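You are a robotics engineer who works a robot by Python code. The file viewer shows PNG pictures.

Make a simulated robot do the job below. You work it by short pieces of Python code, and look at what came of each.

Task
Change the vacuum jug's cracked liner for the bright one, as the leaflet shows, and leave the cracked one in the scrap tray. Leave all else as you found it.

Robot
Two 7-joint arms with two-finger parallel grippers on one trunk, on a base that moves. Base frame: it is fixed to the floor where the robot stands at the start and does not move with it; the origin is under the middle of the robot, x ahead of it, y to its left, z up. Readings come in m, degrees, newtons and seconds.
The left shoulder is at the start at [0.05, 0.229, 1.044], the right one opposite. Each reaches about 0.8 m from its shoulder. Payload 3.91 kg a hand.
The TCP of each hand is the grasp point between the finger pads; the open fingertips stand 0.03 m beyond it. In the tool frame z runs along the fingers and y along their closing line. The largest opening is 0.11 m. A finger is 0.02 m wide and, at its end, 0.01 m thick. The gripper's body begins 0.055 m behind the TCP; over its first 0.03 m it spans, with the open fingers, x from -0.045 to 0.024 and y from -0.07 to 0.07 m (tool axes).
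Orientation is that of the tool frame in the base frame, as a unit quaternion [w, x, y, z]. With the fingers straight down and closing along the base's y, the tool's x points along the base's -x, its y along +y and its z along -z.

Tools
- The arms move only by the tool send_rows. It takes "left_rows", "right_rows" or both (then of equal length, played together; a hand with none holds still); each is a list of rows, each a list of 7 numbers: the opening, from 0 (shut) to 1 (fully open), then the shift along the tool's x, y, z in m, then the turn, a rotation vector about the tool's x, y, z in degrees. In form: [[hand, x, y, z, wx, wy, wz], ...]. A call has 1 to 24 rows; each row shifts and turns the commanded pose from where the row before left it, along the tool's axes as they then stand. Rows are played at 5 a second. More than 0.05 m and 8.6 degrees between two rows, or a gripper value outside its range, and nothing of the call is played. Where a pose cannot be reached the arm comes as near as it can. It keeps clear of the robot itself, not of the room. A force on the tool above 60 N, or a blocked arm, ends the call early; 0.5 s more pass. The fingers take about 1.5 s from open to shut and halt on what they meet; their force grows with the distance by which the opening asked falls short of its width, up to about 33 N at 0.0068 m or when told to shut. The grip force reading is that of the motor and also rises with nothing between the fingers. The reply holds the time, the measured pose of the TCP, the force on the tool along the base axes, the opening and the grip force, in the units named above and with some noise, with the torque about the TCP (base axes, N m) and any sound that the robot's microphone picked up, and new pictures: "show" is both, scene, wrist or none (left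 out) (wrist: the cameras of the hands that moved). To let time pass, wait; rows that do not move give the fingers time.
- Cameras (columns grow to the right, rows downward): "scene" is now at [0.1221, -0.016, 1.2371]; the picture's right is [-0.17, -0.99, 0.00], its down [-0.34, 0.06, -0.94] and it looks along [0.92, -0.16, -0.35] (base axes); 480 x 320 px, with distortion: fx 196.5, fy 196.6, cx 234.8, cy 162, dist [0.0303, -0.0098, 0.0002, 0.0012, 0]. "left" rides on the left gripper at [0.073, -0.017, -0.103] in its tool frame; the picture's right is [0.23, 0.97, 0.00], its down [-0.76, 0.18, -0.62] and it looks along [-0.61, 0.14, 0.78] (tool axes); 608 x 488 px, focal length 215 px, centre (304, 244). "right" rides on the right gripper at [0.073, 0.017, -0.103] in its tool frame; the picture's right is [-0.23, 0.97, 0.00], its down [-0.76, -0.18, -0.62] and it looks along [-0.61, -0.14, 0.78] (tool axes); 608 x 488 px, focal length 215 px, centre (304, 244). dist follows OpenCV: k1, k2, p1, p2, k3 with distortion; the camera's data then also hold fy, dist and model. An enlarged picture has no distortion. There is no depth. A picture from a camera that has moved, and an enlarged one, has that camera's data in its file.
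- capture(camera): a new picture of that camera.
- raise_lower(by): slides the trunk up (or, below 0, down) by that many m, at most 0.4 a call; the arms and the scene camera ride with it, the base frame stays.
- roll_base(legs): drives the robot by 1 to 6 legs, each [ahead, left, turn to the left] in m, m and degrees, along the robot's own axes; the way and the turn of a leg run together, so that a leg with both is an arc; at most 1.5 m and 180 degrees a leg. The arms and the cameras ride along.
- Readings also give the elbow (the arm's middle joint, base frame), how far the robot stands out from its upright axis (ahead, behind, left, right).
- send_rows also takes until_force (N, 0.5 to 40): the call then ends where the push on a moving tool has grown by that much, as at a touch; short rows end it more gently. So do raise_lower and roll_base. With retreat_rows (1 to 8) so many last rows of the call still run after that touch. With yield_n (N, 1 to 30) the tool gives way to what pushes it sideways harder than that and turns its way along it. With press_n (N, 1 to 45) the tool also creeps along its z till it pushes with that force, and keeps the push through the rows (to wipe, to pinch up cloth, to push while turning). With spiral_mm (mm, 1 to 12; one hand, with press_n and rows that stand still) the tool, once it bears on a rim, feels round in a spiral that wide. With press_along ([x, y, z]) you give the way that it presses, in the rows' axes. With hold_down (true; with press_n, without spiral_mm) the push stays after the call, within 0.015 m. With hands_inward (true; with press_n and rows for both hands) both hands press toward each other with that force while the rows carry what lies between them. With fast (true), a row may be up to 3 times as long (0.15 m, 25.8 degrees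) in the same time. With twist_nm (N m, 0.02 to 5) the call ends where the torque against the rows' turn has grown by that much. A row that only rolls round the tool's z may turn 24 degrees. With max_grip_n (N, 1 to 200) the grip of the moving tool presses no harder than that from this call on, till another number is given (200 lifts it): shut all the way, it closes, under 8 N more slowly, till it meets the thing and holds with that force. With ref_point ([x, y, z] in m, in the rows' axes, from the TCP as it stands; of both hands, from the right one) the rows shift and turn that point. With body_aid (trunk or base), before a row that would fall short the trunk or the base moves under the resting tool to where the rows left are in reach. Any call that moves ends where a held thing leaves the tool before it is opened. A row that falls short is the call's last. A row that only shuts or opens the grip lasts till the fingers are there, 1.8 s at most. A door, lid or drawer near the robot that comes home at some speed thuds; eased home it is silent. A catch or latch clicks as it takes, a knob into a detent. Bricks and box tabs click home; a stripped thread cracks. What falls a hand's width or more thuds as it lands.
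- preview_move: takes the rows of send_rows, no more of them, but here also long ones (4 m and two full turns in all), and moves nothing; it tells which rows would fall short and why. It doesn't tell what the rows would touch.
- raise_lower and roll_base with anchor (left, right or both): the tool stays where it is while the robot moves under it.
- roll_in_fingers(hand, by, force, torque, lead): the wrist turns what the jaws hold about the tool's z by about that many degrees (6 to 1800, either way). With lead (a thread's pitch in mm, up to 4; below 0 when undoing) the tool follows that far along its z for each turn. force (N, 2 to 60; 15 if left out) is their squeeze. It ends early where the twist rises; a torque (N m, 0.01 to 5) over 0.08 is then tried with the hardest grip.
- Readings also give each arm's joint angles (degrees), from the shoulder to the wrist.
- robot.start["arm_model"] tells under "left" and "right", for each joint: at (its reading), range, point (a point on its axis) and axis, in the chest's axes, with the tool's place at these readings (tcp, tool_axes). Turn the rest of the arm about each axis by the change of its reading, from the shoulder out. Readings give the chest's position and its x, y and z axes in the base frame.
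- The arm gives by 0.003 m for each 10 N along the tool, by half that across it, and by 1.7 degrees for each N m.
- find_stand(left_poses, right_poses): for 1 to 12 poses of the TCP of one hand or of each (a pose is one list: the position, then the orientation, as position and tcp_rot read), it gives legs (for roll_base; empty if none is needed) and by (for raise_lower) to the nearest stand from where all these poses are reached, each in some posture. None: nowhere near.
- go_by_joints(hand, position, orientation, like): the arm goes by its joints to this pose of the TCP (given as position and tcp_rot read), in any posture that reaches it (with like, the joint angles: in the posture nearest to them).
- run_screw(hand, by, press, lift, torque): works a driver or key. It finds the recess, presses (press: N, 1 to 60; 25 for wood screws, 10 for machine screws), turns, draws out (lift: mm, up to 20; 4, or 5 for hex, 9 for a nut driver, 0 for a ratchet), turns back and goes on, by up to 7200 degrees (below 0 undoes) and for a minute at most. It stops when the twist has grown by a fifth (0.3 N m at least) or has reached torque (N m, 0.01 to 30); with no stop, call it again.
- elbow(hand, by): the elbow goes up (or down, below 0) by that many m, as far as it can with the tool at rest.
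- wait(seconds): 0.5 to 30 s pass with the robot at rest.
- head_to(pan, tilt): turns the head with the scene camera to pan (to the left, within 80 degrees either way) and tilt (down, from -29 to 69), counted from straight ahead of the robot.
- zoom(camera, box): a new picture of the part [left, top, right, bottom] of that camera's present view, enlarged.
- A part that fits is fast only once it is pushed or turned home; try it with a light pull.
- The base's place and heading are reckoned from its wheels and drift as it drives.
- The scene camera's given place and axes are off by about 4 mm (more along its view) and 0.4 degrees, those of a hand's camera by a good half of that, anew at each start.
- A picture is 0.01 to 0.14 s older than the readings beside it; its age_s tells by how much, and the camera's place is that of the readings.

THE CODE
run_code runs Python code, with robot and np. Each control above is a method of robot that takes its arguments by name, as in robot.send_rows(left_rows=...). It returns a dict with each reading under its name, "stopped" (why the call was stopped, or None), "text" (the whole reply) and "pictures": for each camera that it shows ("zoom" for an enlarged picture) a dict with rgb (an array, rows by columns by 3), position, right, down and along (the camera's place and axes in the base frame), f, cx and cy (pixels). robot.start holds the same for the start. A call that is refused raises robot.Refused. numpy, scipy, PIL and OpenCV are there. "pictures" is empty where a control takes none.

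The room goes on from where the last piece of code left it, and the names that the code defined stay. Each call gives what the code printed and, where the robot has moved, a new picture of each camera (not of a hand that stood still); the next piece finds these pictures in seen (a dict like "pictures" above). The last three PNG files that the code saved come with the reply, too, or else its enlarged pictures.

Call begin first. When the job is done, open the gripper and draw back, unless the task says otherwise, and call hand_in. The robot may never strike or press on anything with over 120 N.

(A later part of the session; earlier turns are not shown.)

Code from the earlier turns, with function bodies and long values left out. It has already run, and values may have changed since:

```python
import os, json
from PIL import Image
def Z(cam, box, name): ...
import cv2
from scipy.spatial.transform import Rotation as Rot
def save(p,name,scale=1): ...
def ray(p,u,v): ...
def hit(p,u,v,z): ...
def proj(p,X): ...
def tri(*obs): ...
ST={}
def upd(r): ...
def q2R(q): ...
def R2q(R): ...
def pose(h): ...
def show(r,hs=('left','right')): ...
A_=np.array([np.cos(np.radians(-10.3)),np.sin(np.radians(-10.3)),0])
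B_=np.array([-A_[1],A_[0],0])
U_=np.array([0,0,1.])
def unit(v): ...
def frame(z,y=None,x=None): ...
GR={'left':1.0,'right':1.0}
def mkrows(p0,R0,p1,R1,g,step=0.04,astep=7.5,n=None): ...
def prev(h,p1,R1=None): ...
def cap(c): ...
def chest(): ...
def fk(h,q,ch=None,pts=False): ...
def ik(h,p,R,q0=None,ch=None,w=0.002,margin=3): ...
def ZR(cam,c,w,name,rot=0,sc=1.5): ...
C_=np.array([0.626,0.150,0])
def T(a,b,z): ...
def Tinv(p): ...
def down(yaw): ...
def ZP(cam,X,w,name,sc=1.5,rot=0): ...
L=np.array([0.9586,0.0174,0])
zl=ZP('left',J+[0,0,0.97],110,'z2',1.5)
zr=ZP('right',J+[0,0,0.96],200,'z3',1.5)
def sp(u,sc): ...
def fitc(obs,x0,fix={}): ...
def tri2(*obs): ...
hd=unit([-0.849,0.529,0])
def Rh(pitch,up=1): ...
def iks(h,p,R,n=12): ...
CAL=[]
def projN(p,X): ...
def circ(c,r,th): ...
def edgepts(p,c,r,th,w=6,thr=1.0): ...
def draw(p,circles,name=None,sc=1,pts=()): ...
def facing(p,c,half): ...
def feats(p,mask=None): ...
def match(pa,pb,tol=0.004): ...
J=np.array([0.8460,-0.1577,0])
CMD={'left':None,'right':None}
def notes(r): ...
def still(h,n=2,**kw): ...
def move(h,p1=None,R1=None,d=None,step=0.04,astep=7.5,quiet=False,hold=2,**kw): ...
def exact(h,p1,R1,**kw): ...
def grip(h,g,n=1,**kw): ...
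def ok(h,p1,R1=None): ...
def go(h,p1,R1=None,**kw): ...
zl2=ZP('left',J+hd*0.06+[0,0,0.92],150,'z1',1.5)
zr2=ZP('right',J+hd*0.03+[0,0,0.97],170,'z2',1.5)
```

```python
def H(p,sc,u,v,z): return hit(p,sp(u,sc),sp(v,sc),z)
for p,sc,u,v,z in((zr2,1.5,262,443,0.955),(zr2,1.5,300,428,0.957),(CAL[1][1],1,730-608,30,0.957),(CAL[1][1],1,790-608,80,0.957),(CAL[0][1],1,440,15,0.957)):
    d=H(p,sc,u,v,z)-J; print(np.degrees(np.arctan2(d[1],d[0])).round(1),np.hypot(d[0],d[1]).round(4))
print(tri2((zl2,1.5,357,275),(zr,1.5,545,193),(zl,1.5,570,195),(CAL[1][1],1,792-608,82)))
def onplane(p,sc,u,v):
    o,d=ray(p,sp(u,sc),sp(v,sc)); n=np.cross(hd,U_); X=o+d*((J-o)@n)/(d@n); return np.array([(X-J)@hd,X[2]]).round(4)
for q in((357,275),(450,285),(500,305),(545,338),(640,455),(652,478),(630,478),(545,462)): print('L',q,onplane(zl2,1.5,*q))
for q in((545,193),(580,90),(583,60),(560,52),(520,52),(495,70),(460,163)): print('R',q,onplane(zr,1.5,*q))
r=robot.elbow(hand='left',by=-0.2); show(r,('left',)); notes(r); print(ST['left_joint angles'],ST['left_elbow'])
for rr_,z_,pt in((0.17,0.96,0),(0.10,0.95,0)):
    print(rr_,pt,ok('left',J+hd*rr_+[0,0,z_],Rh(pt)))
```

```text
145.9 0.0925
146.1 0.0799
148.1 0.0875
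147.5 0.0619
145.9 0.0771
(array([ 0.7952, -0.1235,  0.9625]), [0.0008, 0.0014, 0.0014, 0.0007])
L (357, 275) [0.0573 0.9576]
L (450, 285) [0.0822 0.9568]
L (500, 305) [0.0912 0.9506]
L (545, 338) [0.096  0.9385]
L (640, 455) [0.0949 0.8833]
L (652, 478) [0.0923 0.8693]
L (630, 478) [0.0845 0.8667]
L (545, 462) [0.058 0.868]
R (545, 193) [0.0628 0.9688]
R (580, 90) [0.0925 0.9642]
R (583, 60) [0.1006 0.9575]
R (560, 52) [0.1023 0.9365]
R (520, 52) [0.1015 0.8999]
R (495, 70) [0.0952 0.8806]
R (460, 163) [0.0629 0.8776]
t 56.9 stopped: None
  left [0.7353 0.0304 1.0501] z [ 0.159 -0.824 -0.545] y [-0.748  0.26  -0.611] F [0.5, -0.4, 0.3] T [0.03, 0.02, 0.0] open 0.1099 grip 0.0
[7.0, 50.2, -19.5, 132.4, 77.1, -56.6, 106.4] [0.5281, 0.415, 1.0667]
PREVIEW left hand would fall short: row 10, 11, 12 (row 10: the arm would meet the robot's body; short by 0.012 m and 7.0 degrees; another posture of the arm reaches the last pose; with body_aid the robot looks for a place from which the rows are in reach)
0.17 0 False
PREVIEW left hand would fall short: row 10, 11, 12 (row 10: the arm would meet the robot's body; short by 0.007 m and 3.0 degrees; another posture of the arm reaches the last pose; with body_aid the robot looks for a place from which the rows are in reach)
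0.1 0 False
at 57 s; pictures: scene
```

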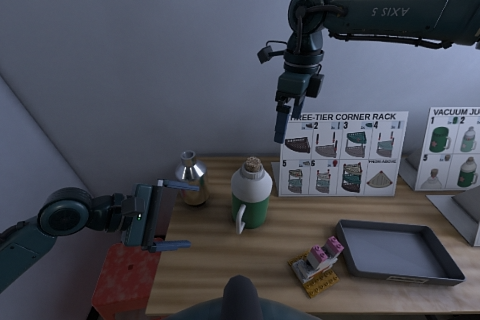

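```python
hd=np.array([np.cos(np.radians(146.2)),np.sin(np.radians(146.2)),0])
CMD['left']=None
for rr_,z_,pt,up in((0.17,0.96,15,1),(0.17,0.96,30,1),(0.17,0.96,45,1),(0.12,0.96,30,1),(0.17,0.96,0,-1)):
    print(rr_,pt,up,ok('left',J+hd*rr_+[0,0,z_],Rh(pt,up)))
# follow the path in my own model
p0,R0=pose('left'); p1=J+hd*0.17+[0,0,0.96]; q=ST['left_joint angles']; rv=Rot.from_matrix(R0.T@Rh(0)).as_rotvec()
for s in np.linspace(0,1,7):
    q,e,a=ik('left',p0+(p1-p0)*s,R0@Rot.from_rotvec(rv*s).as_matrix(),q); P=fk('left',q,pts=True); print(q.round(0),Tinv(P[3]),Tinv(P[5]))
```

```text
PREVIEW left hand would fall short: row 10, 11, 12 (row 10: the arm would meet the robot's body; short by 0.006 m and 3.0 degrees; another posture of the arm reaches the last pose; with body_aid the robot looks for a place from which the rows are in reach)
0.17 15 1 False
PREVIEW left hand would fall short: row 10, 11, 12 (row 10: the arm would meet the robot's body; short by 0.005 m and 3.0 degrees; another posture of the arm reaches the last pose; with body_aid the robot looks for a place from which the rows are in reach)
0.17 30 1 False
PREVIEW left hand would fall short: row 10, 11, 12 (row 10: the arm would meet the robot's body; short by 0.01 m and 6.0 degrees; another posture of the arm reaches the last pose; with body_aid the robot looks for a place from which the rows are in reach)
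0.17 45 1 False
PREVIEW left hand would fall short: row 10, 11, 12 (row 10: the arm would meet the robot's body; short by 0.006 m and 3.0 degrees; another posture of the arm reaches the last pose; with body_aid the robot looks for a place from which the rows are in reach)
0.12 30 1 False
0.17 0 -1 True
[  7.  50. -19. 132.  77. -57. 106.] [-0.1439  0.2423  1.0683] [0.0713 0.0504 1.1536]
[ -3.  44. -18. 133.  70. -47. 111.] [-0.1793  0.2205  1.0414] [0.0479 0.0383 1.1162]
[-12.  36. -17. 133.  61. -39. 115.] [-0.2191  0.1839  1.014 ] [0.0238 0.0191 1.0794]
[-19.  26. -18. 131.  55. -31. 117.] [-0.2599  0.1359  0.9947] [-0.0001 -0.0069  1.0445]
[-25.  16. -20. 127.  52. -22. 116.] [-0.2944  0.0865  0.9877] [-0.0225 -0.0394  1.0123]
[-28.   9. -24. 122.  52. -10. 115.] [-0.3158  0.0474  0.9886] [-0.0423 -0.0775  0.984 ]
[-30.   4. -29. 116.  53.   4. 117.] [-0.323   0.0203  0.9895] [-0.0587 -0.1199  0.9601]
at 57 s; pictures: scene
```

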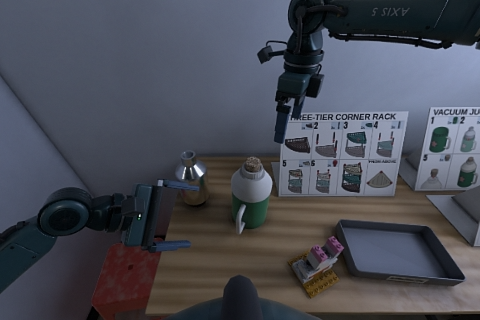

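```python
s=0.55; r=go('left',p0+(p1-p0)*s,R0@Rot.from_rotvec(rv*s).as_matrix()); print(ST['left_joint angles'],Tinv(ST['left_elbow']))
print(ok('left',p1,Rh(0)))
r=robot.elbow(hand='left',by=0.06); show(r,('left',)); notes(r); print(ST['left_joint angles'],Tinv(ST['left_elbow']))
print(ok('left',p1,Rh(0)))
```

```text
NOTE: ["left joints allow a turn about the tool's z of: [360.0, -80.0]"]
t 58.8 stopped: None
  left [ 0.7168 -0.0186  1.0004] z [ 0.543 -0.821 -0.178] y [-0.804 -0.446 -0.393] F [-0.4, -0.5, -0.2] T [0.0, 0.01, 0.0] open 0.1099 grip 0.1
   err mm [-1.7  2.4 -0.1] deg [-0.01  0.    0.34]
[-21.0, 24.6, -19.7, 129.1, 53.4, -25.9, 117.4] [-0.2692  0.1303  1.0006]
PREVIEW left hand would fall short: row 7, 8, 9, 10, 11, 12 (row 7: the arm would meet the robot's body; short by 0.005 m and 3.0 degrees; another posture of the arm reaches the last pose; with body_aid the robot looks for a place from which the rows are in reach)
False
t 60.3 stopped: None
  left [ 0.7165 -0.0188  1.0006] z [ 0.54  -0.823 -0.179] y [-0.806 -0.443 -0.393] F [0.5, -0.2, -0.7] T [-0.01, -0.02, -0.01] open 0.1099 grip 0.0
  NOTE: ['left hand out of reach, approached as far as the arm can: row 1']
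[-9.6, 42.5, -36.7, 129.1, 10.9, -13.4, 171.7] [-0.2098  0.2094  1.0379]
PREVIEW left hand would fall short: row 8, 9, 10, 11, 12 (row 8: the arm would meet the robot's body; short by 0.005 m and 3.0 degrees; another posture of the arm reaches the last pose; with body_aid the robot looks for a place from which the rows are in reach)
False
at 60 s; pictures: scene, left
```

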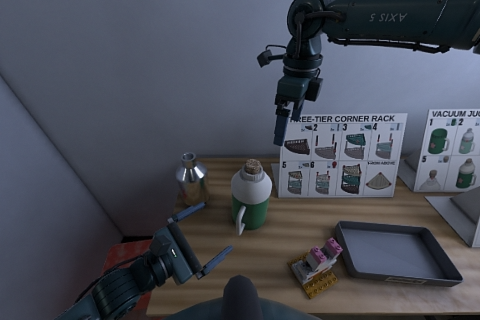

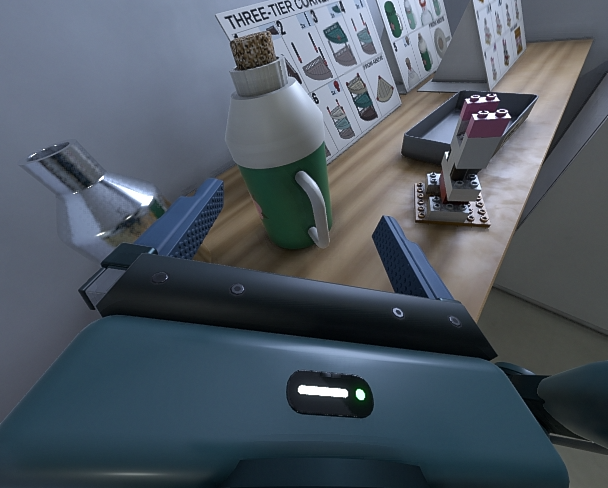

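```python
p1=J+hd*0.175+[0,0,0.97]
qt,e,a=ik('left',p1,Rh(0),[5,35,-60,118,110,35,90]); print(qt.round(0),e,a,Tinv(fk('left',qt,pts=True)[3]))
def jpath(h,qt,n=9):
    q0=np.array(ST[h+'_joint angles'])
    for s in np.linspace(0,1,n):
        q=q0+(qt-q0)*s; p,R=fk(h,q); P=fk(h,q,pts=True); print(round(s,2),'tcp',Tinv(p).round(3),'rJ',np.hypot(*(p-J)[:2]).round(3),'z',R[:,2].round(2),'elb',Tinv(P[3]).round(2),'wr',Tinv(P[5]).round(2))
jpath('left',qt)
```

```text
[ -2.  31. -64. 117. 100.  43.  93.] 5.4043997905600835e-08 3.170689289503038e-05 [-0.1864  0.1549  0.9991]
0.0 tcp [ 0.12  -0.149  0.999] rJ 0.19 z [ 0.54 -0.82 -0.18] elb [-0.21  0.21  1.04] wr [-0.01 -0.01  1.03]
0.12 tcp [ 0.105 -0.174  1.009] rJ 0.189 z [ 0.48 -0.88 -0.08] elb [-0.21  0.2   1.03] wr [-0.01 -0.03  1.02]
0.25 tcp [ 0.096 -0.191  1.02 ] rJ 0.19 z [ 0.45 -0.89  0.03] elb [-0.2   0.2   1.03] wr [-0.02 -0.04  1.01]
0.38 tcp [ 0.092 -0.2    1.03 ] rJ 0.19 z [ 0.46 -0.88  0.13] elb [-0.2   0.19  1.02] wr [-0.02 -0.05  1.01]
0.5 tcp [ 0.094 -0.203  1.036] rJ 0.187 z [ 0.52 -0.83  0.2 ] elb [-0.2   0.18  1.02] wr [-0.03 -0.07  1.  ]
0.62 tcp [ 0.099 -0.203  1.033] rJ 0.183 z [ 0.59 -0.77  0.23] elb [-0.2   0.18  1.01] wr [-0.04 -0.08  0.99]
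0.75 tcp [ 0.106 -0.2    1.021] rJ 0.177 z [ 0.68 -0.7   0.2 ] elb [-0.19  0.17  1.01] wr [-0.05 -0.09  0.98]
0.88 tcp [ 0.111 -0.196  1.   ] rJ 0.174 z [ 0.77 -0.63  0.13] elb [-0.19  0.16  1.  ] wr [-0.05 -0.1   0.98]
1.0 tcp [ 0.111 -0.194  0.97 ] rJ 0.175 z [ 0.83 -0.56  0.  ] elb [-0.19  0.15  1.  ] wr [-0.06 -0.12  0.97]
at 60 s; pictures: none, as the robot has not moved
```

```python
try:
    r=robot.go_by_joints(hand='left',position=[float(x) for x in p1],orientation=R2q(Rh(0)),like=[float(x) for x in qt]); show(r,('left',)); notes(r); CMD['left']=None
    print(ST['left_joint angles'],Tinv(ST['left_elbow']))
    print(ok('left',J+hd*0.1+[0,0,0.958],Rh(0)))
except robot.Refused as e: print('refused',e)
```

```text
t 62.8 stopped: None
  left [ 0.7003 -0.0602  0.9704] z [ 0.83  -0.557 -0.005] y [-0.557 -0.83  -0.001] F [0.9, 0.3, 1.5] T [0.01, 0.0, 0.02] open 0.1099 grip 0.2
[-4.0, 30.4, -61.2, 117.5, 99.3, 40.8, 91.7] [-0.1975  0.1506  0.9977]
True
at 63 s; pictures: scene, left
```

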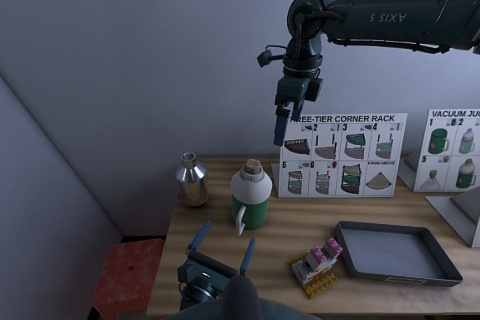

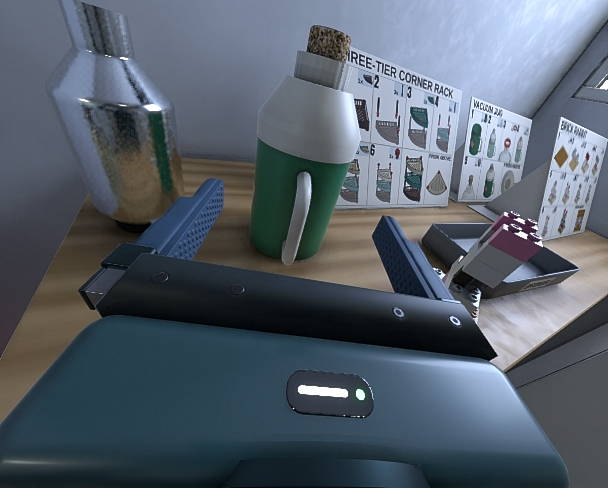

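```python
def side(p,c,z0,z1,hw,ppm=3000,grid=0.01,name=None):
    "warp onto the upright plane through c that faces the camera"
    n=np.array(c[:2])-p['position'][:2]; n=unit([n[0],n[1],0]); e=np.cross(n,U_)
    us=np.arange(-hw,hw,1/ppm); zs_=np.arange(z1,z0,-1/ppm); UU,ZZ=np.meshgrid(us,zs_)
    X=np.array([c[0],c[1],0])+UU[...,None]*e+ZZ[...,None]*U_
    P=projN(p,X.reshape(-1,3)).reshape(UU.shape+(2,)).astype(np.float32)
    im=cv2.remap(p['rgb'],P[...,0],P[...,1],cv2.INTER_CUBIC)
    im=np.clip(255*(im/255.)**0.75,0,255).astype(np.uint8)
    for z in np.arange(np.ceil(z0/grid)*grid,z1,grid):
        y=int(round((z1-z)*ppm)); cv2.line(im,(0,y),(12,y),(255,255,0),1); cv2.putText(im,'%.3f'%z,(14,y+4),0,0.35,(255,255,0),1)
        for u in np.arange(-np.floor(hw/grid)*grid,hw,grid): cv2.circle(im,(int(round((u+hw)*ppm)),y),1,(255,0,0) if abs(u)>1e-6 else (0,255,255),-1)
    if name: Image.fromarray(im).save(name+'.png')
    return im
zl3=ZP('left',J+[0,0,0.96],300,'z1',1.5); os.remove('z1.png')
side(zl3,J,0.81,1.10,0.09,name='s1')
zl4=ZP('left',L+[0,0,0.95],320,'z2',1.5)
side(zl4,L,0.81,1.07,0.09,name='s2')
print(np.linalg.norm((zl3['position']-J)[:2]),zl3['position'])
```

```text
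0.277848087990542 [0.625  0.0107 1.0426]
at 63 s; pictures: s1.png, z2.png, s2.png
```

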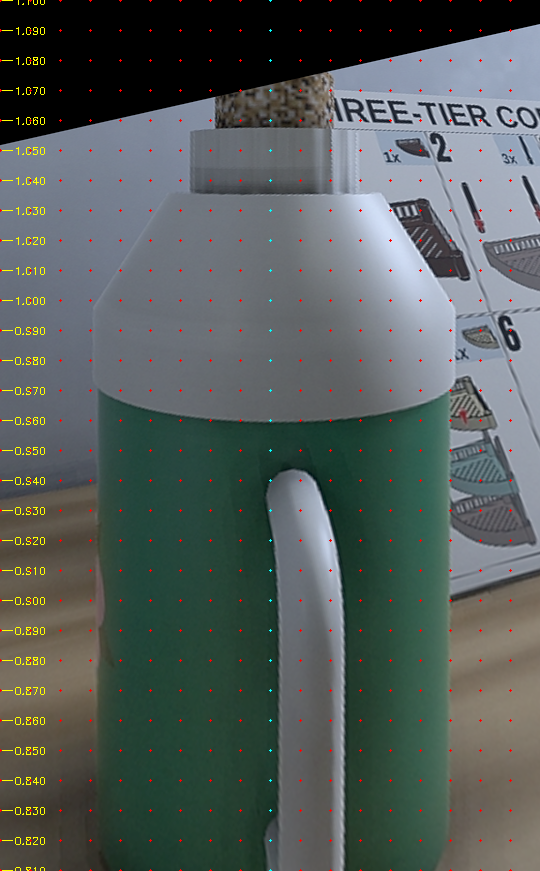

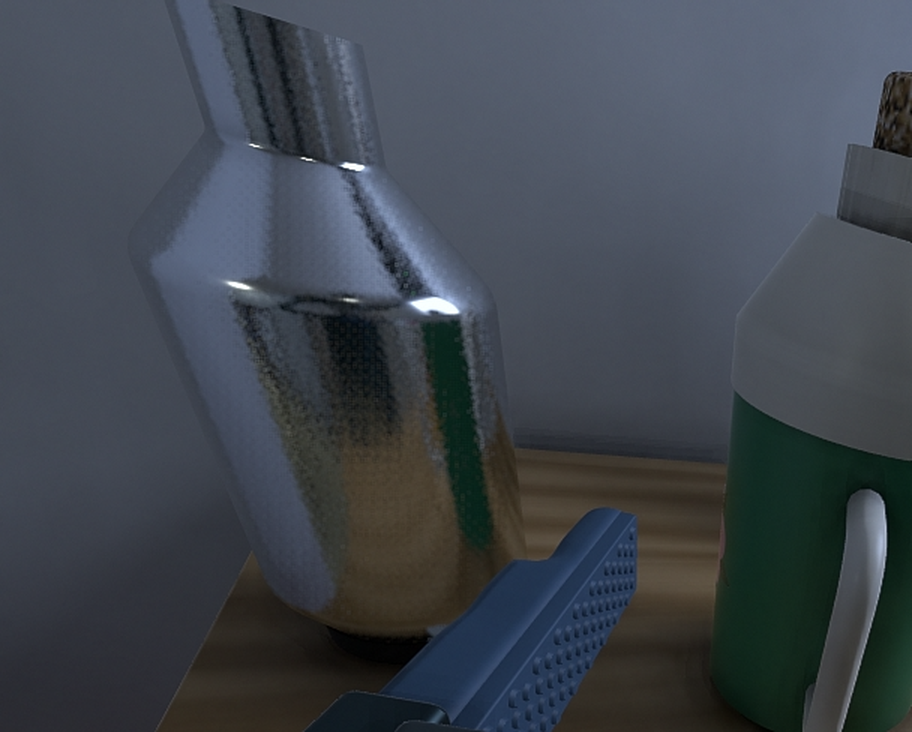

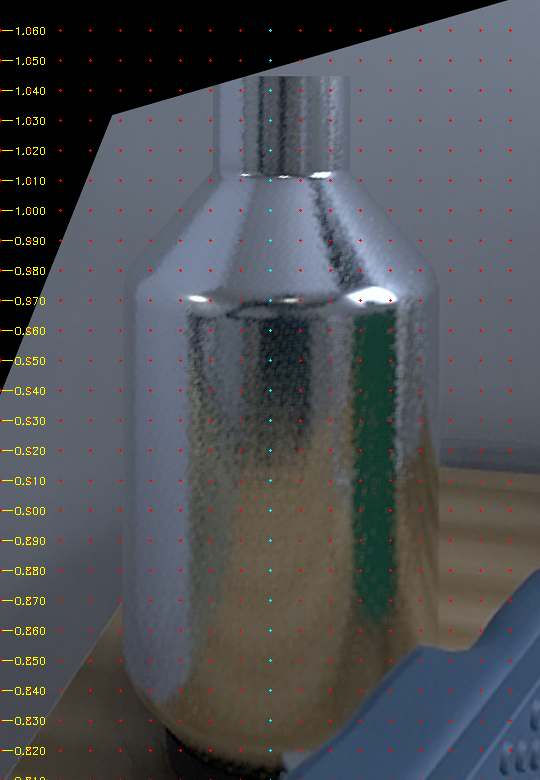

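```python
hd=np.array([np.cos(np.radians(146.8)),np.sin(np.radians(146.8)),0])
r=grip('left',0.36)
r=exact('left',J+hd*0.15+[0,0,0.957],Rh(0))
r=move('left',J+hd*0.100+[0,0,0.957],Rh(0),step=0.01,until_force=5)
z=ZP('left',J+hd*0.09+[0,0,0.957],200,'z1',1.5)
z=ZP('scene',J+hd*0.09+[0,0,0.957],90,'z2',2)
```

```text
t 63.9 stopped: None
  left [ 0.7004 -0.0601  0.9706] z [ 0.831 -0.556 -0.001] y [-0.556 -0.831  0.002] F [-0.7, -0.8, 0.4] T [0.02, -0.05, 0.02] open 0.0402 grip 0.0
  NOTE: ["left joints allow a turn about the tool's z of: [270.0, 0.0]"]
  NOTE: ["left joints allow a turn about the tool's z of: [270.0, -70.0]"]
  NOTE: ["left joints allow a turn about the tool's z of: [270.0, -80.0]"]
t 65.8 stopped: None
  left [ 0.7206 -0.0752  0.9569] z [ 0.836 -0.549 -0.004] y [-0.549 -0.836  0.003] F [-0.9, -1.2, 0.2] T [0.04, 0.01, -0.01] open 0.0402 grip 0.1
   err mm [ 0.1  0.4 -0.1] deg [-0.01  0.26 -0.08]
  NOTE: ["left joints allow a turn about the tool's z of: [310.0, -80.0]"]
t 68.4 stopped: None
  left [ 0.7629 -0.1048  0.9574] z [ 0.836 -0.549 -0.004] y [-0.549 -0.836  0.003] F [0.3, 0.3, -0.2] T [0.01, -0.01, 0.01] open 0.0402 grip 0.0
   err mm [ 0.6 -1.9  0.4] deg [-0.01  0.26 -0.08]
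at 68 s; pictures: scene, left, z1.png, z2.png
```

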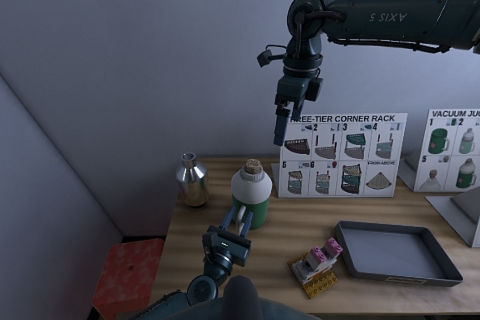

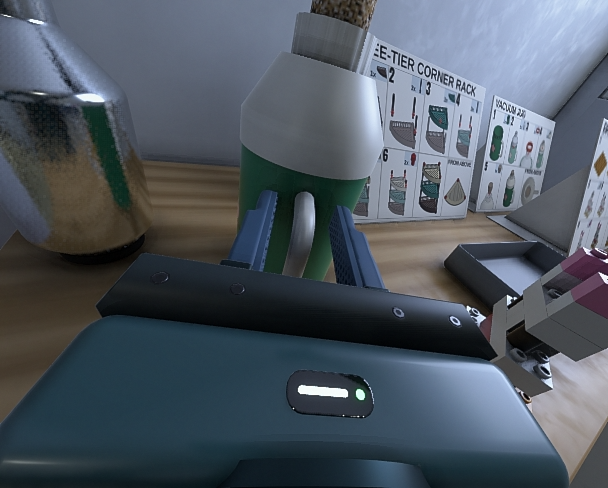

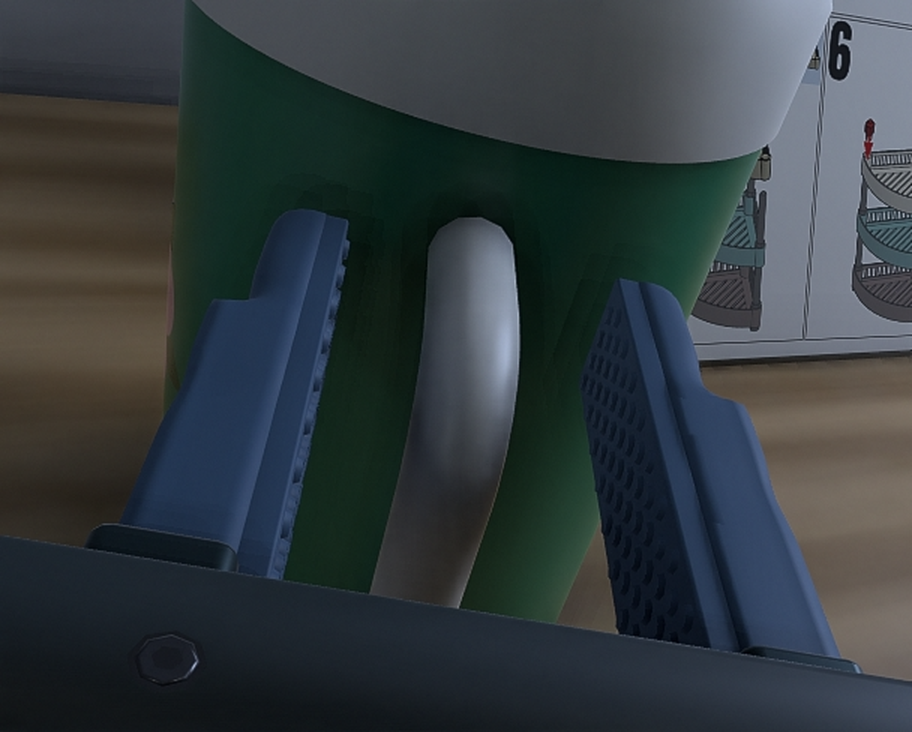

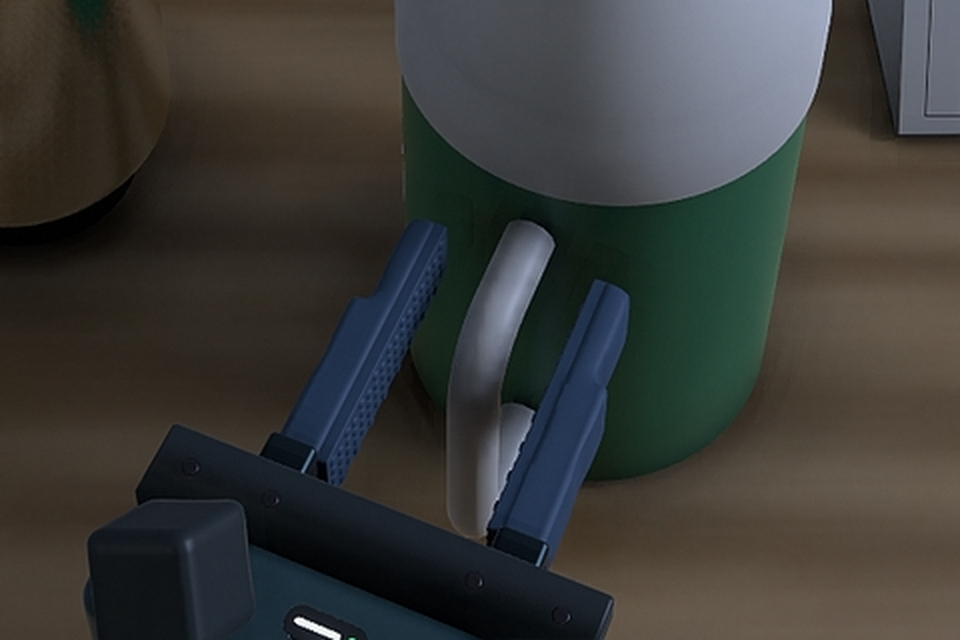

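```python
def notes(r):
    t=[l for l in r['text'].split('\n') if not l.startswith(('left_','right_','chest','trunk t','robot x','stands','head p','time')) and 'joints allow' not in l]
    if t: print('  NOTE:',t)
CMD['left']=None
r=move('left',J+hd*0.099+[0,0,0.957]-0.0005*pose('left')[1][:,1]*0,Rh(0))
r=grip('left',0.2); r=grip('left',0.0,max_grip_n=6); r=show(still('left',3),('left',))
r=grip('left',0.0,max_grip_n=200); r=show(still('left',4),('left',))
r=exact('right',J+[0,0,1.16],down(-60))
```

```text
t 69.5 stopped: None
  left [ 0.7635 -0.1029  0.9545] z [ 0.838 -0.545  0.003] y [-0.545 -0.838 -0.001] F [0.5, 0.6, -0.8] T [0.01, 0.05, -0.02] open 0.0402 grip 0.1
   err mm [ 0.3  0.6 -2.5] deg [-0.05 -0.16  0.17]
t 70.0 stopped: None
  left [ 0.7629 -0.1041  0.9568] z [ 0.838 -0.545  0.003] y [-0.545 -0.838 -0.001] F [-0.1, -0.3, -0.7] T [0.01, -0.02, 0.0] open 0.0221 grip 0.1
t 71.2 stopped: None
  left [ 0.7627 -0.1042  0.9568] z [ 0.838 -0.545  0.001] y [-0.545 -0.838 -0.   ] F [0.1, -0.2, 0.8] T [0.03, -0.02, -0.02] open 0.0139 grip 8.8
t 71.9 stopped: None
  left [ 0.7628 -0.1042  0.9568] z [ 0.838 -0.545  0.   ] y [-0.545 -0.838  0.   ] F [-0.1, 0.0, 1.5] T [0.0, 0.0, 0.01] open 0.0139 grip 8.0
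t 72.6 stopped: None
  left [ 0.7628 -0.1042  0.9568] z [ 0.838 -0.545  0.003] y [-0.545 -0.838 -0.001] F [0.0, -0.1, -0.4] T [0.01, -0.02, -0.04] open 0.0137 grip 33.2
t 73.5 stopped: None
  left [ 0.7628 -0.1042  0.9568] z [ 0.838 -0.545  0.001] y [-0.545 -0.838 -0.   ] F [-0.4, -1.3, 1.0] T [-0.02, 0.01, -0.01] open 0.0137 grip 31.8
t 76.6 stopped: None
  right [ 0.8456 -0.1575  1.159 ] z [ 0.  0. -1.] y [0.943 0.332 0.   ] F [0.1, -0.3, -0.9] T [0.03, 0.05, -0.02] open 0.1098 grip 0.1
   err mm [-0.4  0.2 -1. ] deg [ 0.    0.   -0.32]
at 77 s; pictures: scene, right, left
```

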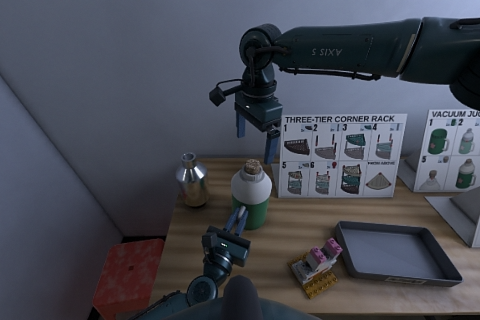

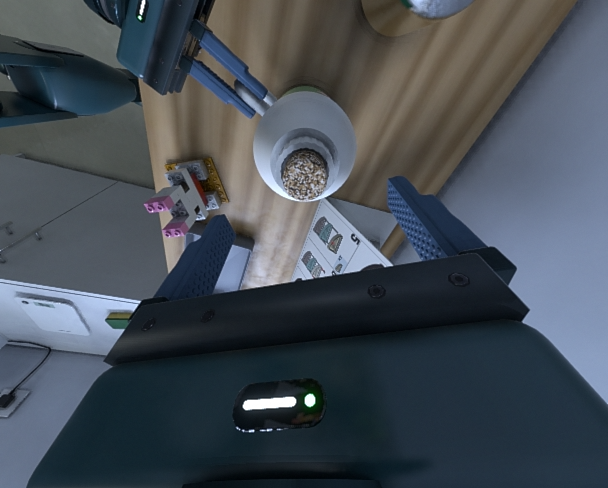

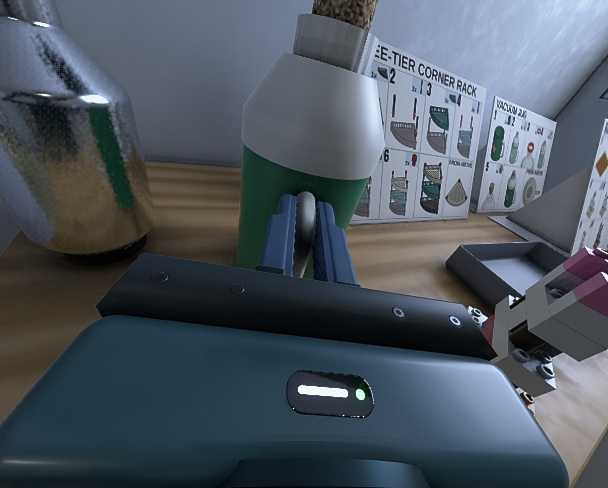

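```python
def axis_now(cam='right',c=None,z=1.04,r_=0.0356,half=100,name=None,w=190):
    c=J if c is None else c
    p=cap(cam); zz=robot.zoom(camera=cam,box=box_at(cam,proj(p,[c[0],c[1],z-0.01]),w))['pictures']['zoom']
    x=np.array([c[0],c[1],z,r_])
    for ww in (7,3):
        ep=edgepts(zz,x[:3],x[3],facing(zz,x,half),ww); x,e=fitc([(zz,1,ep)],x,{'z':z})
    if name: draw(zz,[(x[:3],x[3])],name,1.5)
    return x,e
def box_at(cam,c,w):
    W,H=(480,320) if cam=='scene' else (608,488); h=w*H/W
    box=[c[0]-w/2,c[1]-h/2,c[0]+w/2,c[1]+h/2]
    dx=max(0,-box[0])-max(0,box[2]-W); dy=max(0,-box[1])-max(0,box[3]-H)
    return [int(round(box[0]+dx)),int(round(box[1]+dy)),int(round(box[2]+dx)),int(round(box[3]+dy))]
print(axis_now())
def plan(p,a0=-0.03,a1=0.55,b0=0.03,b1=-0.9,z=0.83,ppm=1100,name=None,g=0.05):
    aa=np.arange(a1,a0,-1/ppm); bb=np.arange(b0,b1,-1/ppm); BB,AA=np.meshgrid(bb,aa)
    X=C_+AA[...,None]*A_+BB[...,None]*B_+z*U_
    P=projN(p,X.reshape(-1,3)).reshape(AA.shape+(2,)).astype(np.float32)
    im=cv2.remap(p['rgb'],P[...,0],P[...,1],cv2.INTER_CUBIC); im=np.clip(255*(im/255.)**0.75,0,255).astype(np.uint8)
    for a in np.arange(np.ceil(a0/g)*g,a1,g):
        y=int(round((a1-a)*ppm)); cv2.putText(im,'%.2f'%a,(2,y+4),0,0.4,(255,255,0),1)
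        for b in np.arange(np.floor(b0/g)*g,b1,-g):
            x=int(round((b0-b)*ppm)); cv2.circle(im,(x,y),1,(255,0,0),-1); cv2.putText(im,'%.2f'%b,(x-18,12),0,0.35,(255,255,0),1)
    if name: Image.fromarray(im).save(name+'.png')
    return im
r=move('right',T(0.25,-0.5,1.22),down(0),quiet=True)
plan(cap('right'),name='plan')
```

```text
(array([ 0.8476, -0.1568,  1.04  ,  0.0355]), 0.24)
at 79 s; pictures: scene, right, plan.png
```

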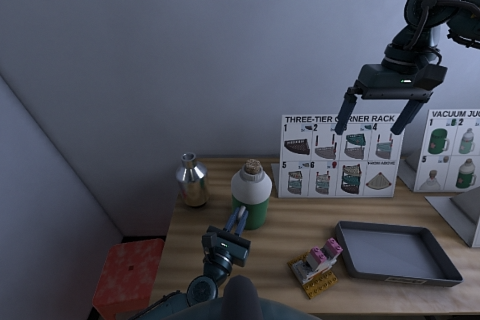

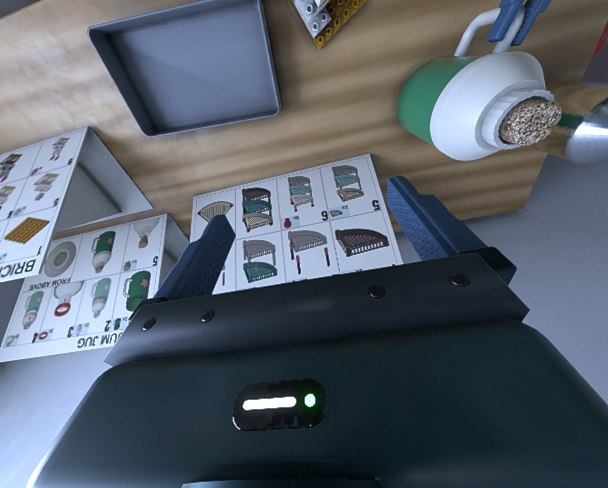

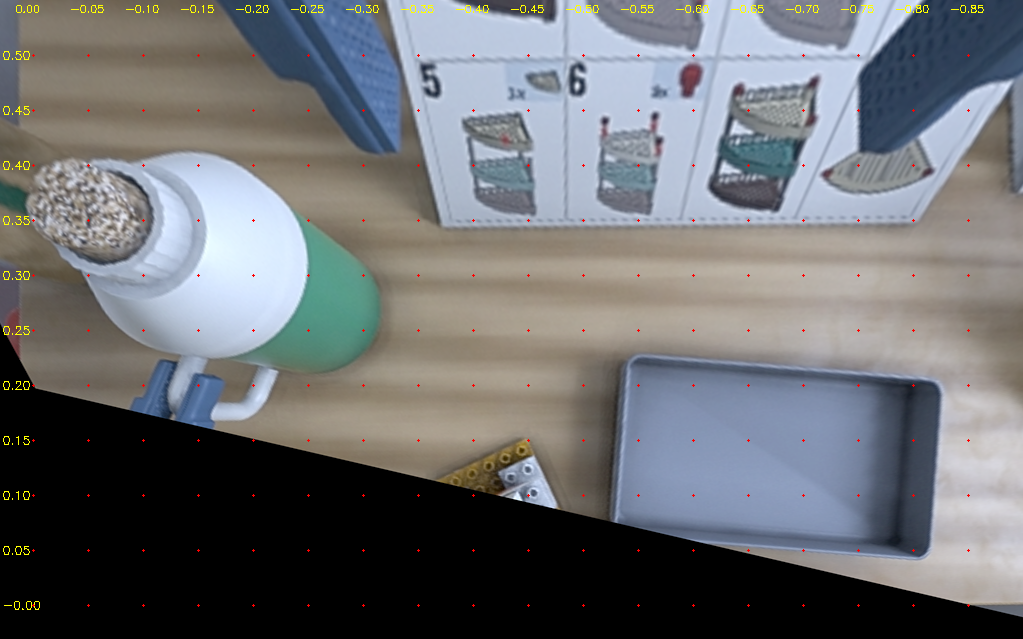

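```python
J=np.array([0.8476,-0.1564,0])
YP=146.8-180+10.3   # yaw at which the tool's x points along the handle
print(YP, down(YP)[:,0], hd)
r=move('right',T(0.27,-0.35,1.2),down(YP),quiet=True)
r=grip('right',0.43)
r=exact('right',J+[0,0,1.125],down(YP))
r=move('right',J+[0,0,1.095],step=0.01,until_force=4)
r=move('right',J+[0,0,1.080],step=0.002,until_force=3)
z=ZP('right',J+[0,0,1.07],200,'z1',1.5)
z=ZP('scene',J+[0,0,1.07],80,'z2',2)
```

```text
-22.899999999999988 [-0.8368  0.5476  0.    ] [-0.8368  0.5476  0.    ]
t 81.3 stopped: None
  right [ 0.8288 -0.2423  1.2003] z [-0.004 -0.001 -1.   ] y [ 0.551  0.834 -0.003] F [0.3, 0.7, -0.1] T [0.01, 0.0, 0.01] open 0.0474 grip 0.1
t 83.3 stopped: None
  right [ 0.846  -0.1559  1.1251] z [ 0.  0. -1.] y [0.551 0.834 0.   ] F [-0.5, 0.1, -0.1] T [-0.01, 0.02, -0.01] open 0.0474 grip 0.0
   err mm [-1.6  0.5  0.1] deg [ 0.    0.   -0.26]
t 85.1 stopped: None
  right [ 0.8463 -0.1563  1.094 ] z [-0.002  0.001 -1.   ] y [ 0.55   0.835 -0.001] F [0.2, -1.2, 0.4] T [0.02, 0.0, 0.02] open 0.0474 grip 0.1
   err mm [-1.3  0.1 -1. ] deg [ 0.03  0.11 -0.15]
  NOTE: ["stopped in row 5 (right hand): the force on the tool changed by as much as was asked; the commanded pose now lies on the row's line, as far along as the tool got"]
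t 86.6 stopped: stopped in row 5 (right hand): the force on the tool changed by as much as was asked; the commanded pose now lies on the row's line, as far along as the tool got
  right [ 0.8462 -0.157   1.0881] z [-0.002  0.001 -1.   ] y [ 0.55   0.835 -0.001] F [-0.3, 0.8, 0.7] T [-0.01, 0.0, 0.02] open 0.0474 grip 0.1
   err mm [-1.4 -0.6  8.1] deg [ 0.03  0.11 -0.15]
at 87 s; pictures: scene, right, left, z1.png, z2.png
```

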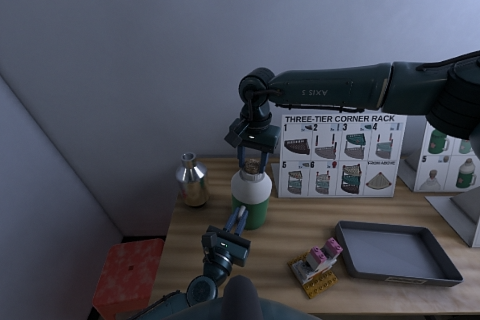

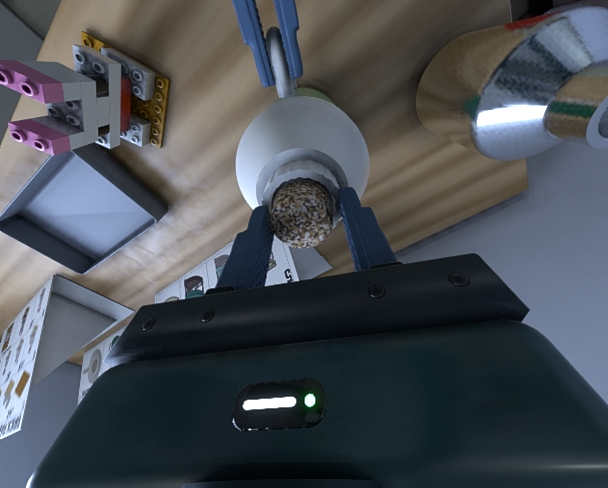

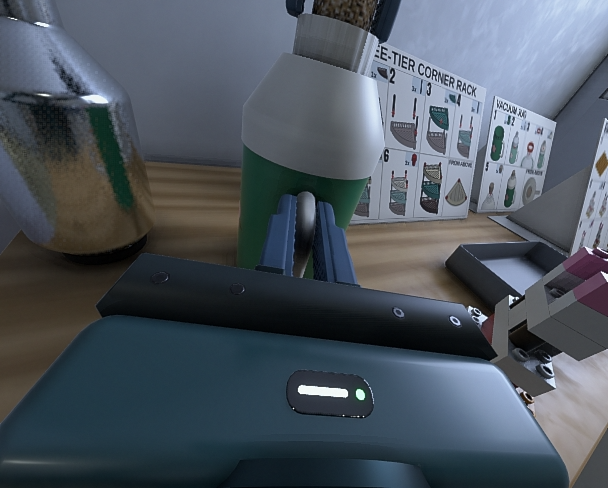

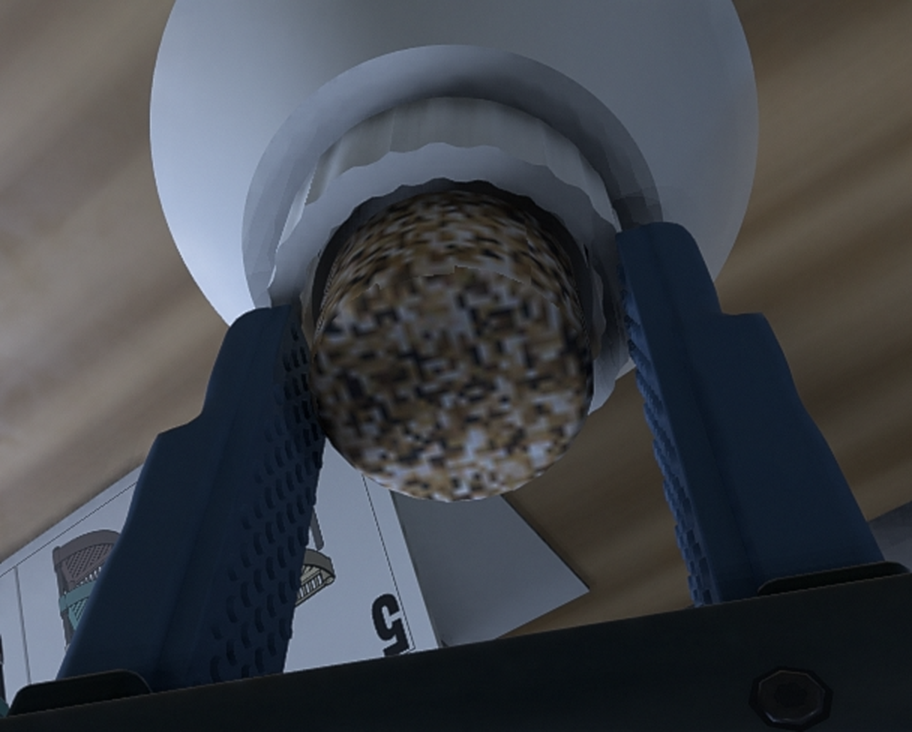

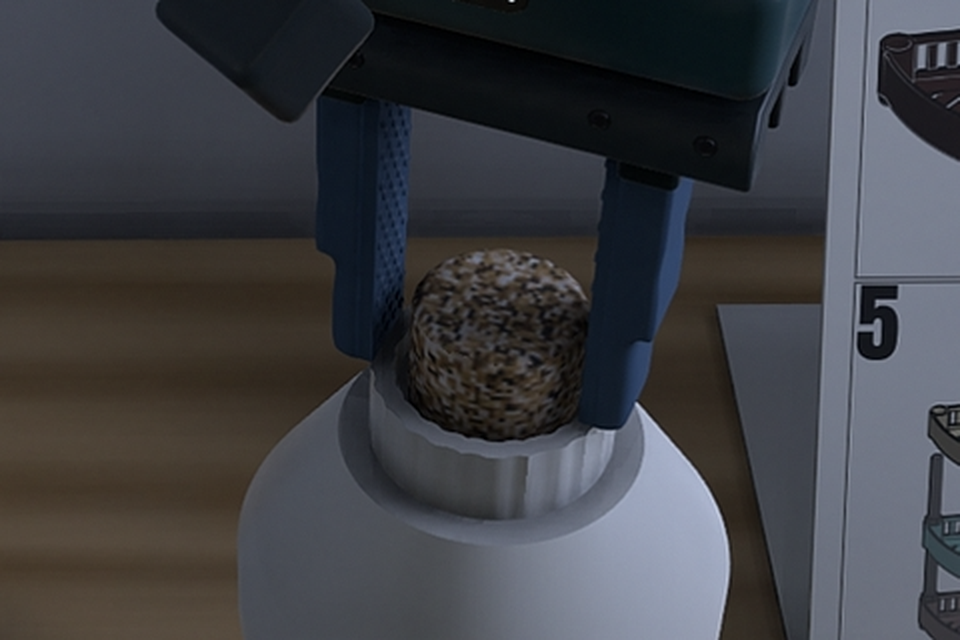

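```python
REF={'left':cap('left'),'scene':cap('scene')}
REF['zl']=robot.zoom(camera='left',box=[230,0,430,160])['pictures']['zoom']
r=move('right',J+[0,0,1.0900],down(YP))
r=grip('right',0.0,max_grip_n=8); r=show(still('right',3))
r=grip('right',0.0,max_grip_n=30); r=show(still('right',3))
corkgrip=pose('right')
for i in range(4):
    r=move('right',d=[0,0,0.0015],quiet=True,hold=3); show(r)
    if abs(ST['right_ft_force'][2])>20: break
```

```text
t 87.2 stopped: None
  right [ 0.8475 -0.1557  1.0909] z [ 0.001  0.002 -1.   ] y [0.543 0.84  0.002] F [0.3, 0.3, -0.6] T [0.01, -0.02, 0.01] open 0.0474 grip 0.1
   err mm [-0.1  0.7  0.9] deg [ 0.11 -0.03  0.32]
t 88.4 stopped: None
  right [ 0.8486 -0.1566  1.0906] z [ 0.  0. -1.] y [0.543 0.84  0.   ] F [-1.4, -0.9, 0.7] T [-0.02, 0.06, -0.02] open 0.0389 grip 8.7
t 89.1 stopped: None
  left [ 0.7627 -0.1042  0.9568] z [ 0.837 -0.546  0.001] y [-0.546 -0.837 -0.002] F [-0.6, 0.0, 0.2] T [0.0, 0.0, 0.01] open 0.0137 grip 32.2
  right [ 0.8487 -0.1565  1.0906] z [ 0.  0. -1.] y [0.543 0.84  0.   ] F [-1.6, -1.3, 0.0] T [0.0, 0.05, -0.02] open 0.0389 grip 7.8
t 89.9 stopped: None
  right [ 0.8484 -0.1561  1.0906] z [-0.002 -0.001 -1.   ] y [ 0.543  0.84  -0.002] F [0.4, -0.5, -0.3] T [-0.03, 0.04, -0.02] open 0.0381 grip 31.3
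t 90.6 stopped: None
  left [ 0.7627 -0.1043  0.9568] z [ 0.838 -0.545  0.   ] y [-0.545 -0.838  0.   ] F [0.5, 0.3, -0.1] T [-0.01, -0.02, 0.03] open 0.0137 grip 32.9
  right [ 0.8484 -0.1561  1.0906] z [-0.002 -0.001 -1.   ] y [ 0.543  0.84  -0.002] F [-0.3, -0.8, -0.8] T [0.01, 0.0, 0.01] open 0.0381 grip 31.1
t 91.5 stopped: None
  left [ 0.7627 -0.1042  0.9568] z [ 0.838 -0.545  0.   ] y [-0.545 -0.838  0.   ] F [0.4, 0.7, -0.5] T [0.01, 0.02, 0.06] open 0.0137 grip 32.7
  right [ 0.8475 -0.1559  1.0908] z [-0.003 -0.003 -1.   ] y [ 0.543  0.84  -0.004] F [-2.1, -1.3, 0.0] T [-0.06, 0.05, 0.0] open 0.0381 grip 31.2
t 92.4 stopped: None
  left [ 0.7628 -0.1042  0.9568] z [ 0.838 -0.545  0.   ] y [-0.545 -0.838  0.   ] F [1.2, -0.1, 1.2] T [-0.03, 0.03, 0.04] open 0.0137 grip 32.3
  right [ 0.8482 -0.156   1.0938] z [-0.005 -0.003 -1.   ] y [ 0.543  0.84  -0.005] F [-1.7, -0.7, -0.8] T [-0.05, 0.07, 0.04] open 0.0381 grip 31.1
t 93.3 stopped: None
  left [ 0.7628 -0.1042  0.9568] z [ 0.84  -0.543  0.   ] y [-0.543 -0.84   0.   ] F [0.3, 0.6, -0.3] T [-0.03, 0.03, 0.08] open 0.0137 grip 32.3
  right [ 0.8487 -0.1561  1.094 ] z [-0.006 -0.005 -1.   ] y [ 0.545  0.839 -0.007] F [-1.6, -2.2, -0.6] T [-0.1, 0.06, 0.0] open 0.0381 grip 30.9
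t 94.2 stopped: None
  left [ 0.7628 -0.1043  0.9568] z [ 0.838 -0.545  0.   ] y [-0.545 -0.838  0.   ] F [0.2, 0.1, -0.1] T [0.04, -0.02, 0.04] open 0.0137 grip 33.0
  right [ 0.8481 -0.1559  1.0977] z [-0.004 -0.005 -1.   ] y [ 0.543  0.84  -0.006] F [-0.5, -1.1, -0.3] T [-0.03, 0.05, 0.02] open 0.0381 grip 31.3
at 94 s; pictures: scene, right, left, 157_zoom.png
```

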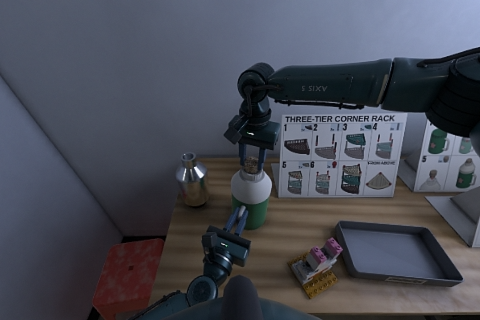

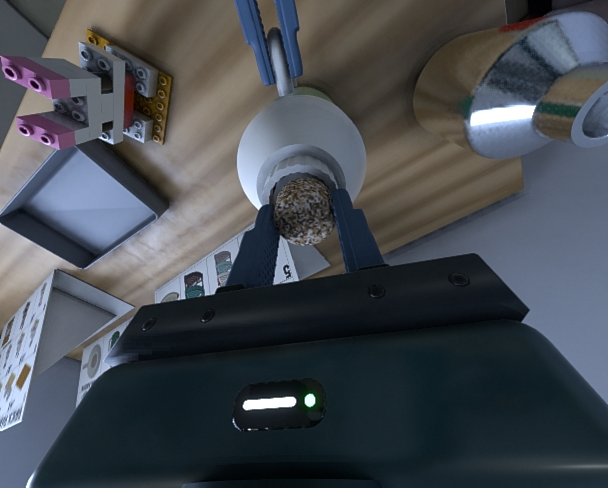

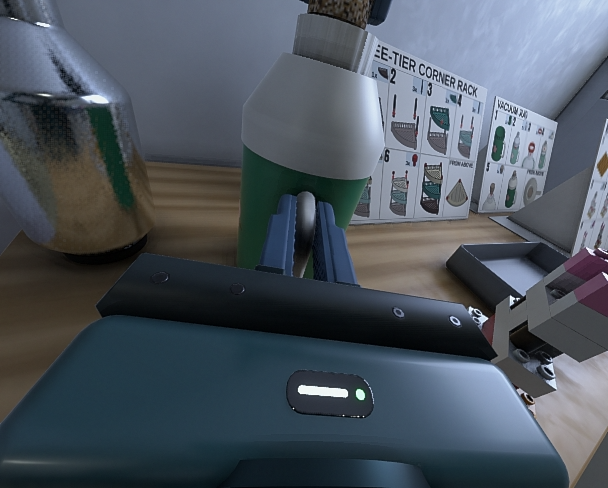

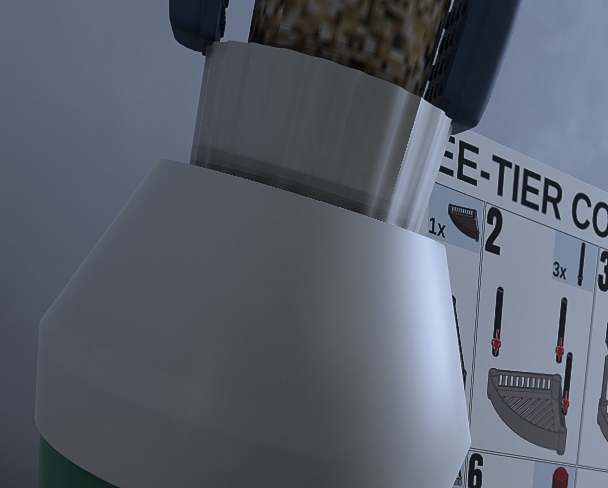

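```python
r=move('right',d=[0,0,0.055],step=0.008,until_force=8)
z=ZP('scene',J+[0,0,1.09],80,'z1',2)
zsc=z
side(zsc,J,1.02,1.17,0.06,ppm=5000,name='s1')
```

```text
t 97.0 stopped: None
  right [ 0.848  -0.1559  1.1534] z [-0.001 -0.004 -1.   ] y [ 0.543  0.84  -0.004] F [0.9, 0.1, 0.0] T [-0.04, -0.01, -0.03] open 0.0381 grip 31.0
   err mm [0.4 0.5 2.4] deg [-0.22  0.07  0.32]
at 97 s; pictures: scene, right, left, z1.png, s1.png
```

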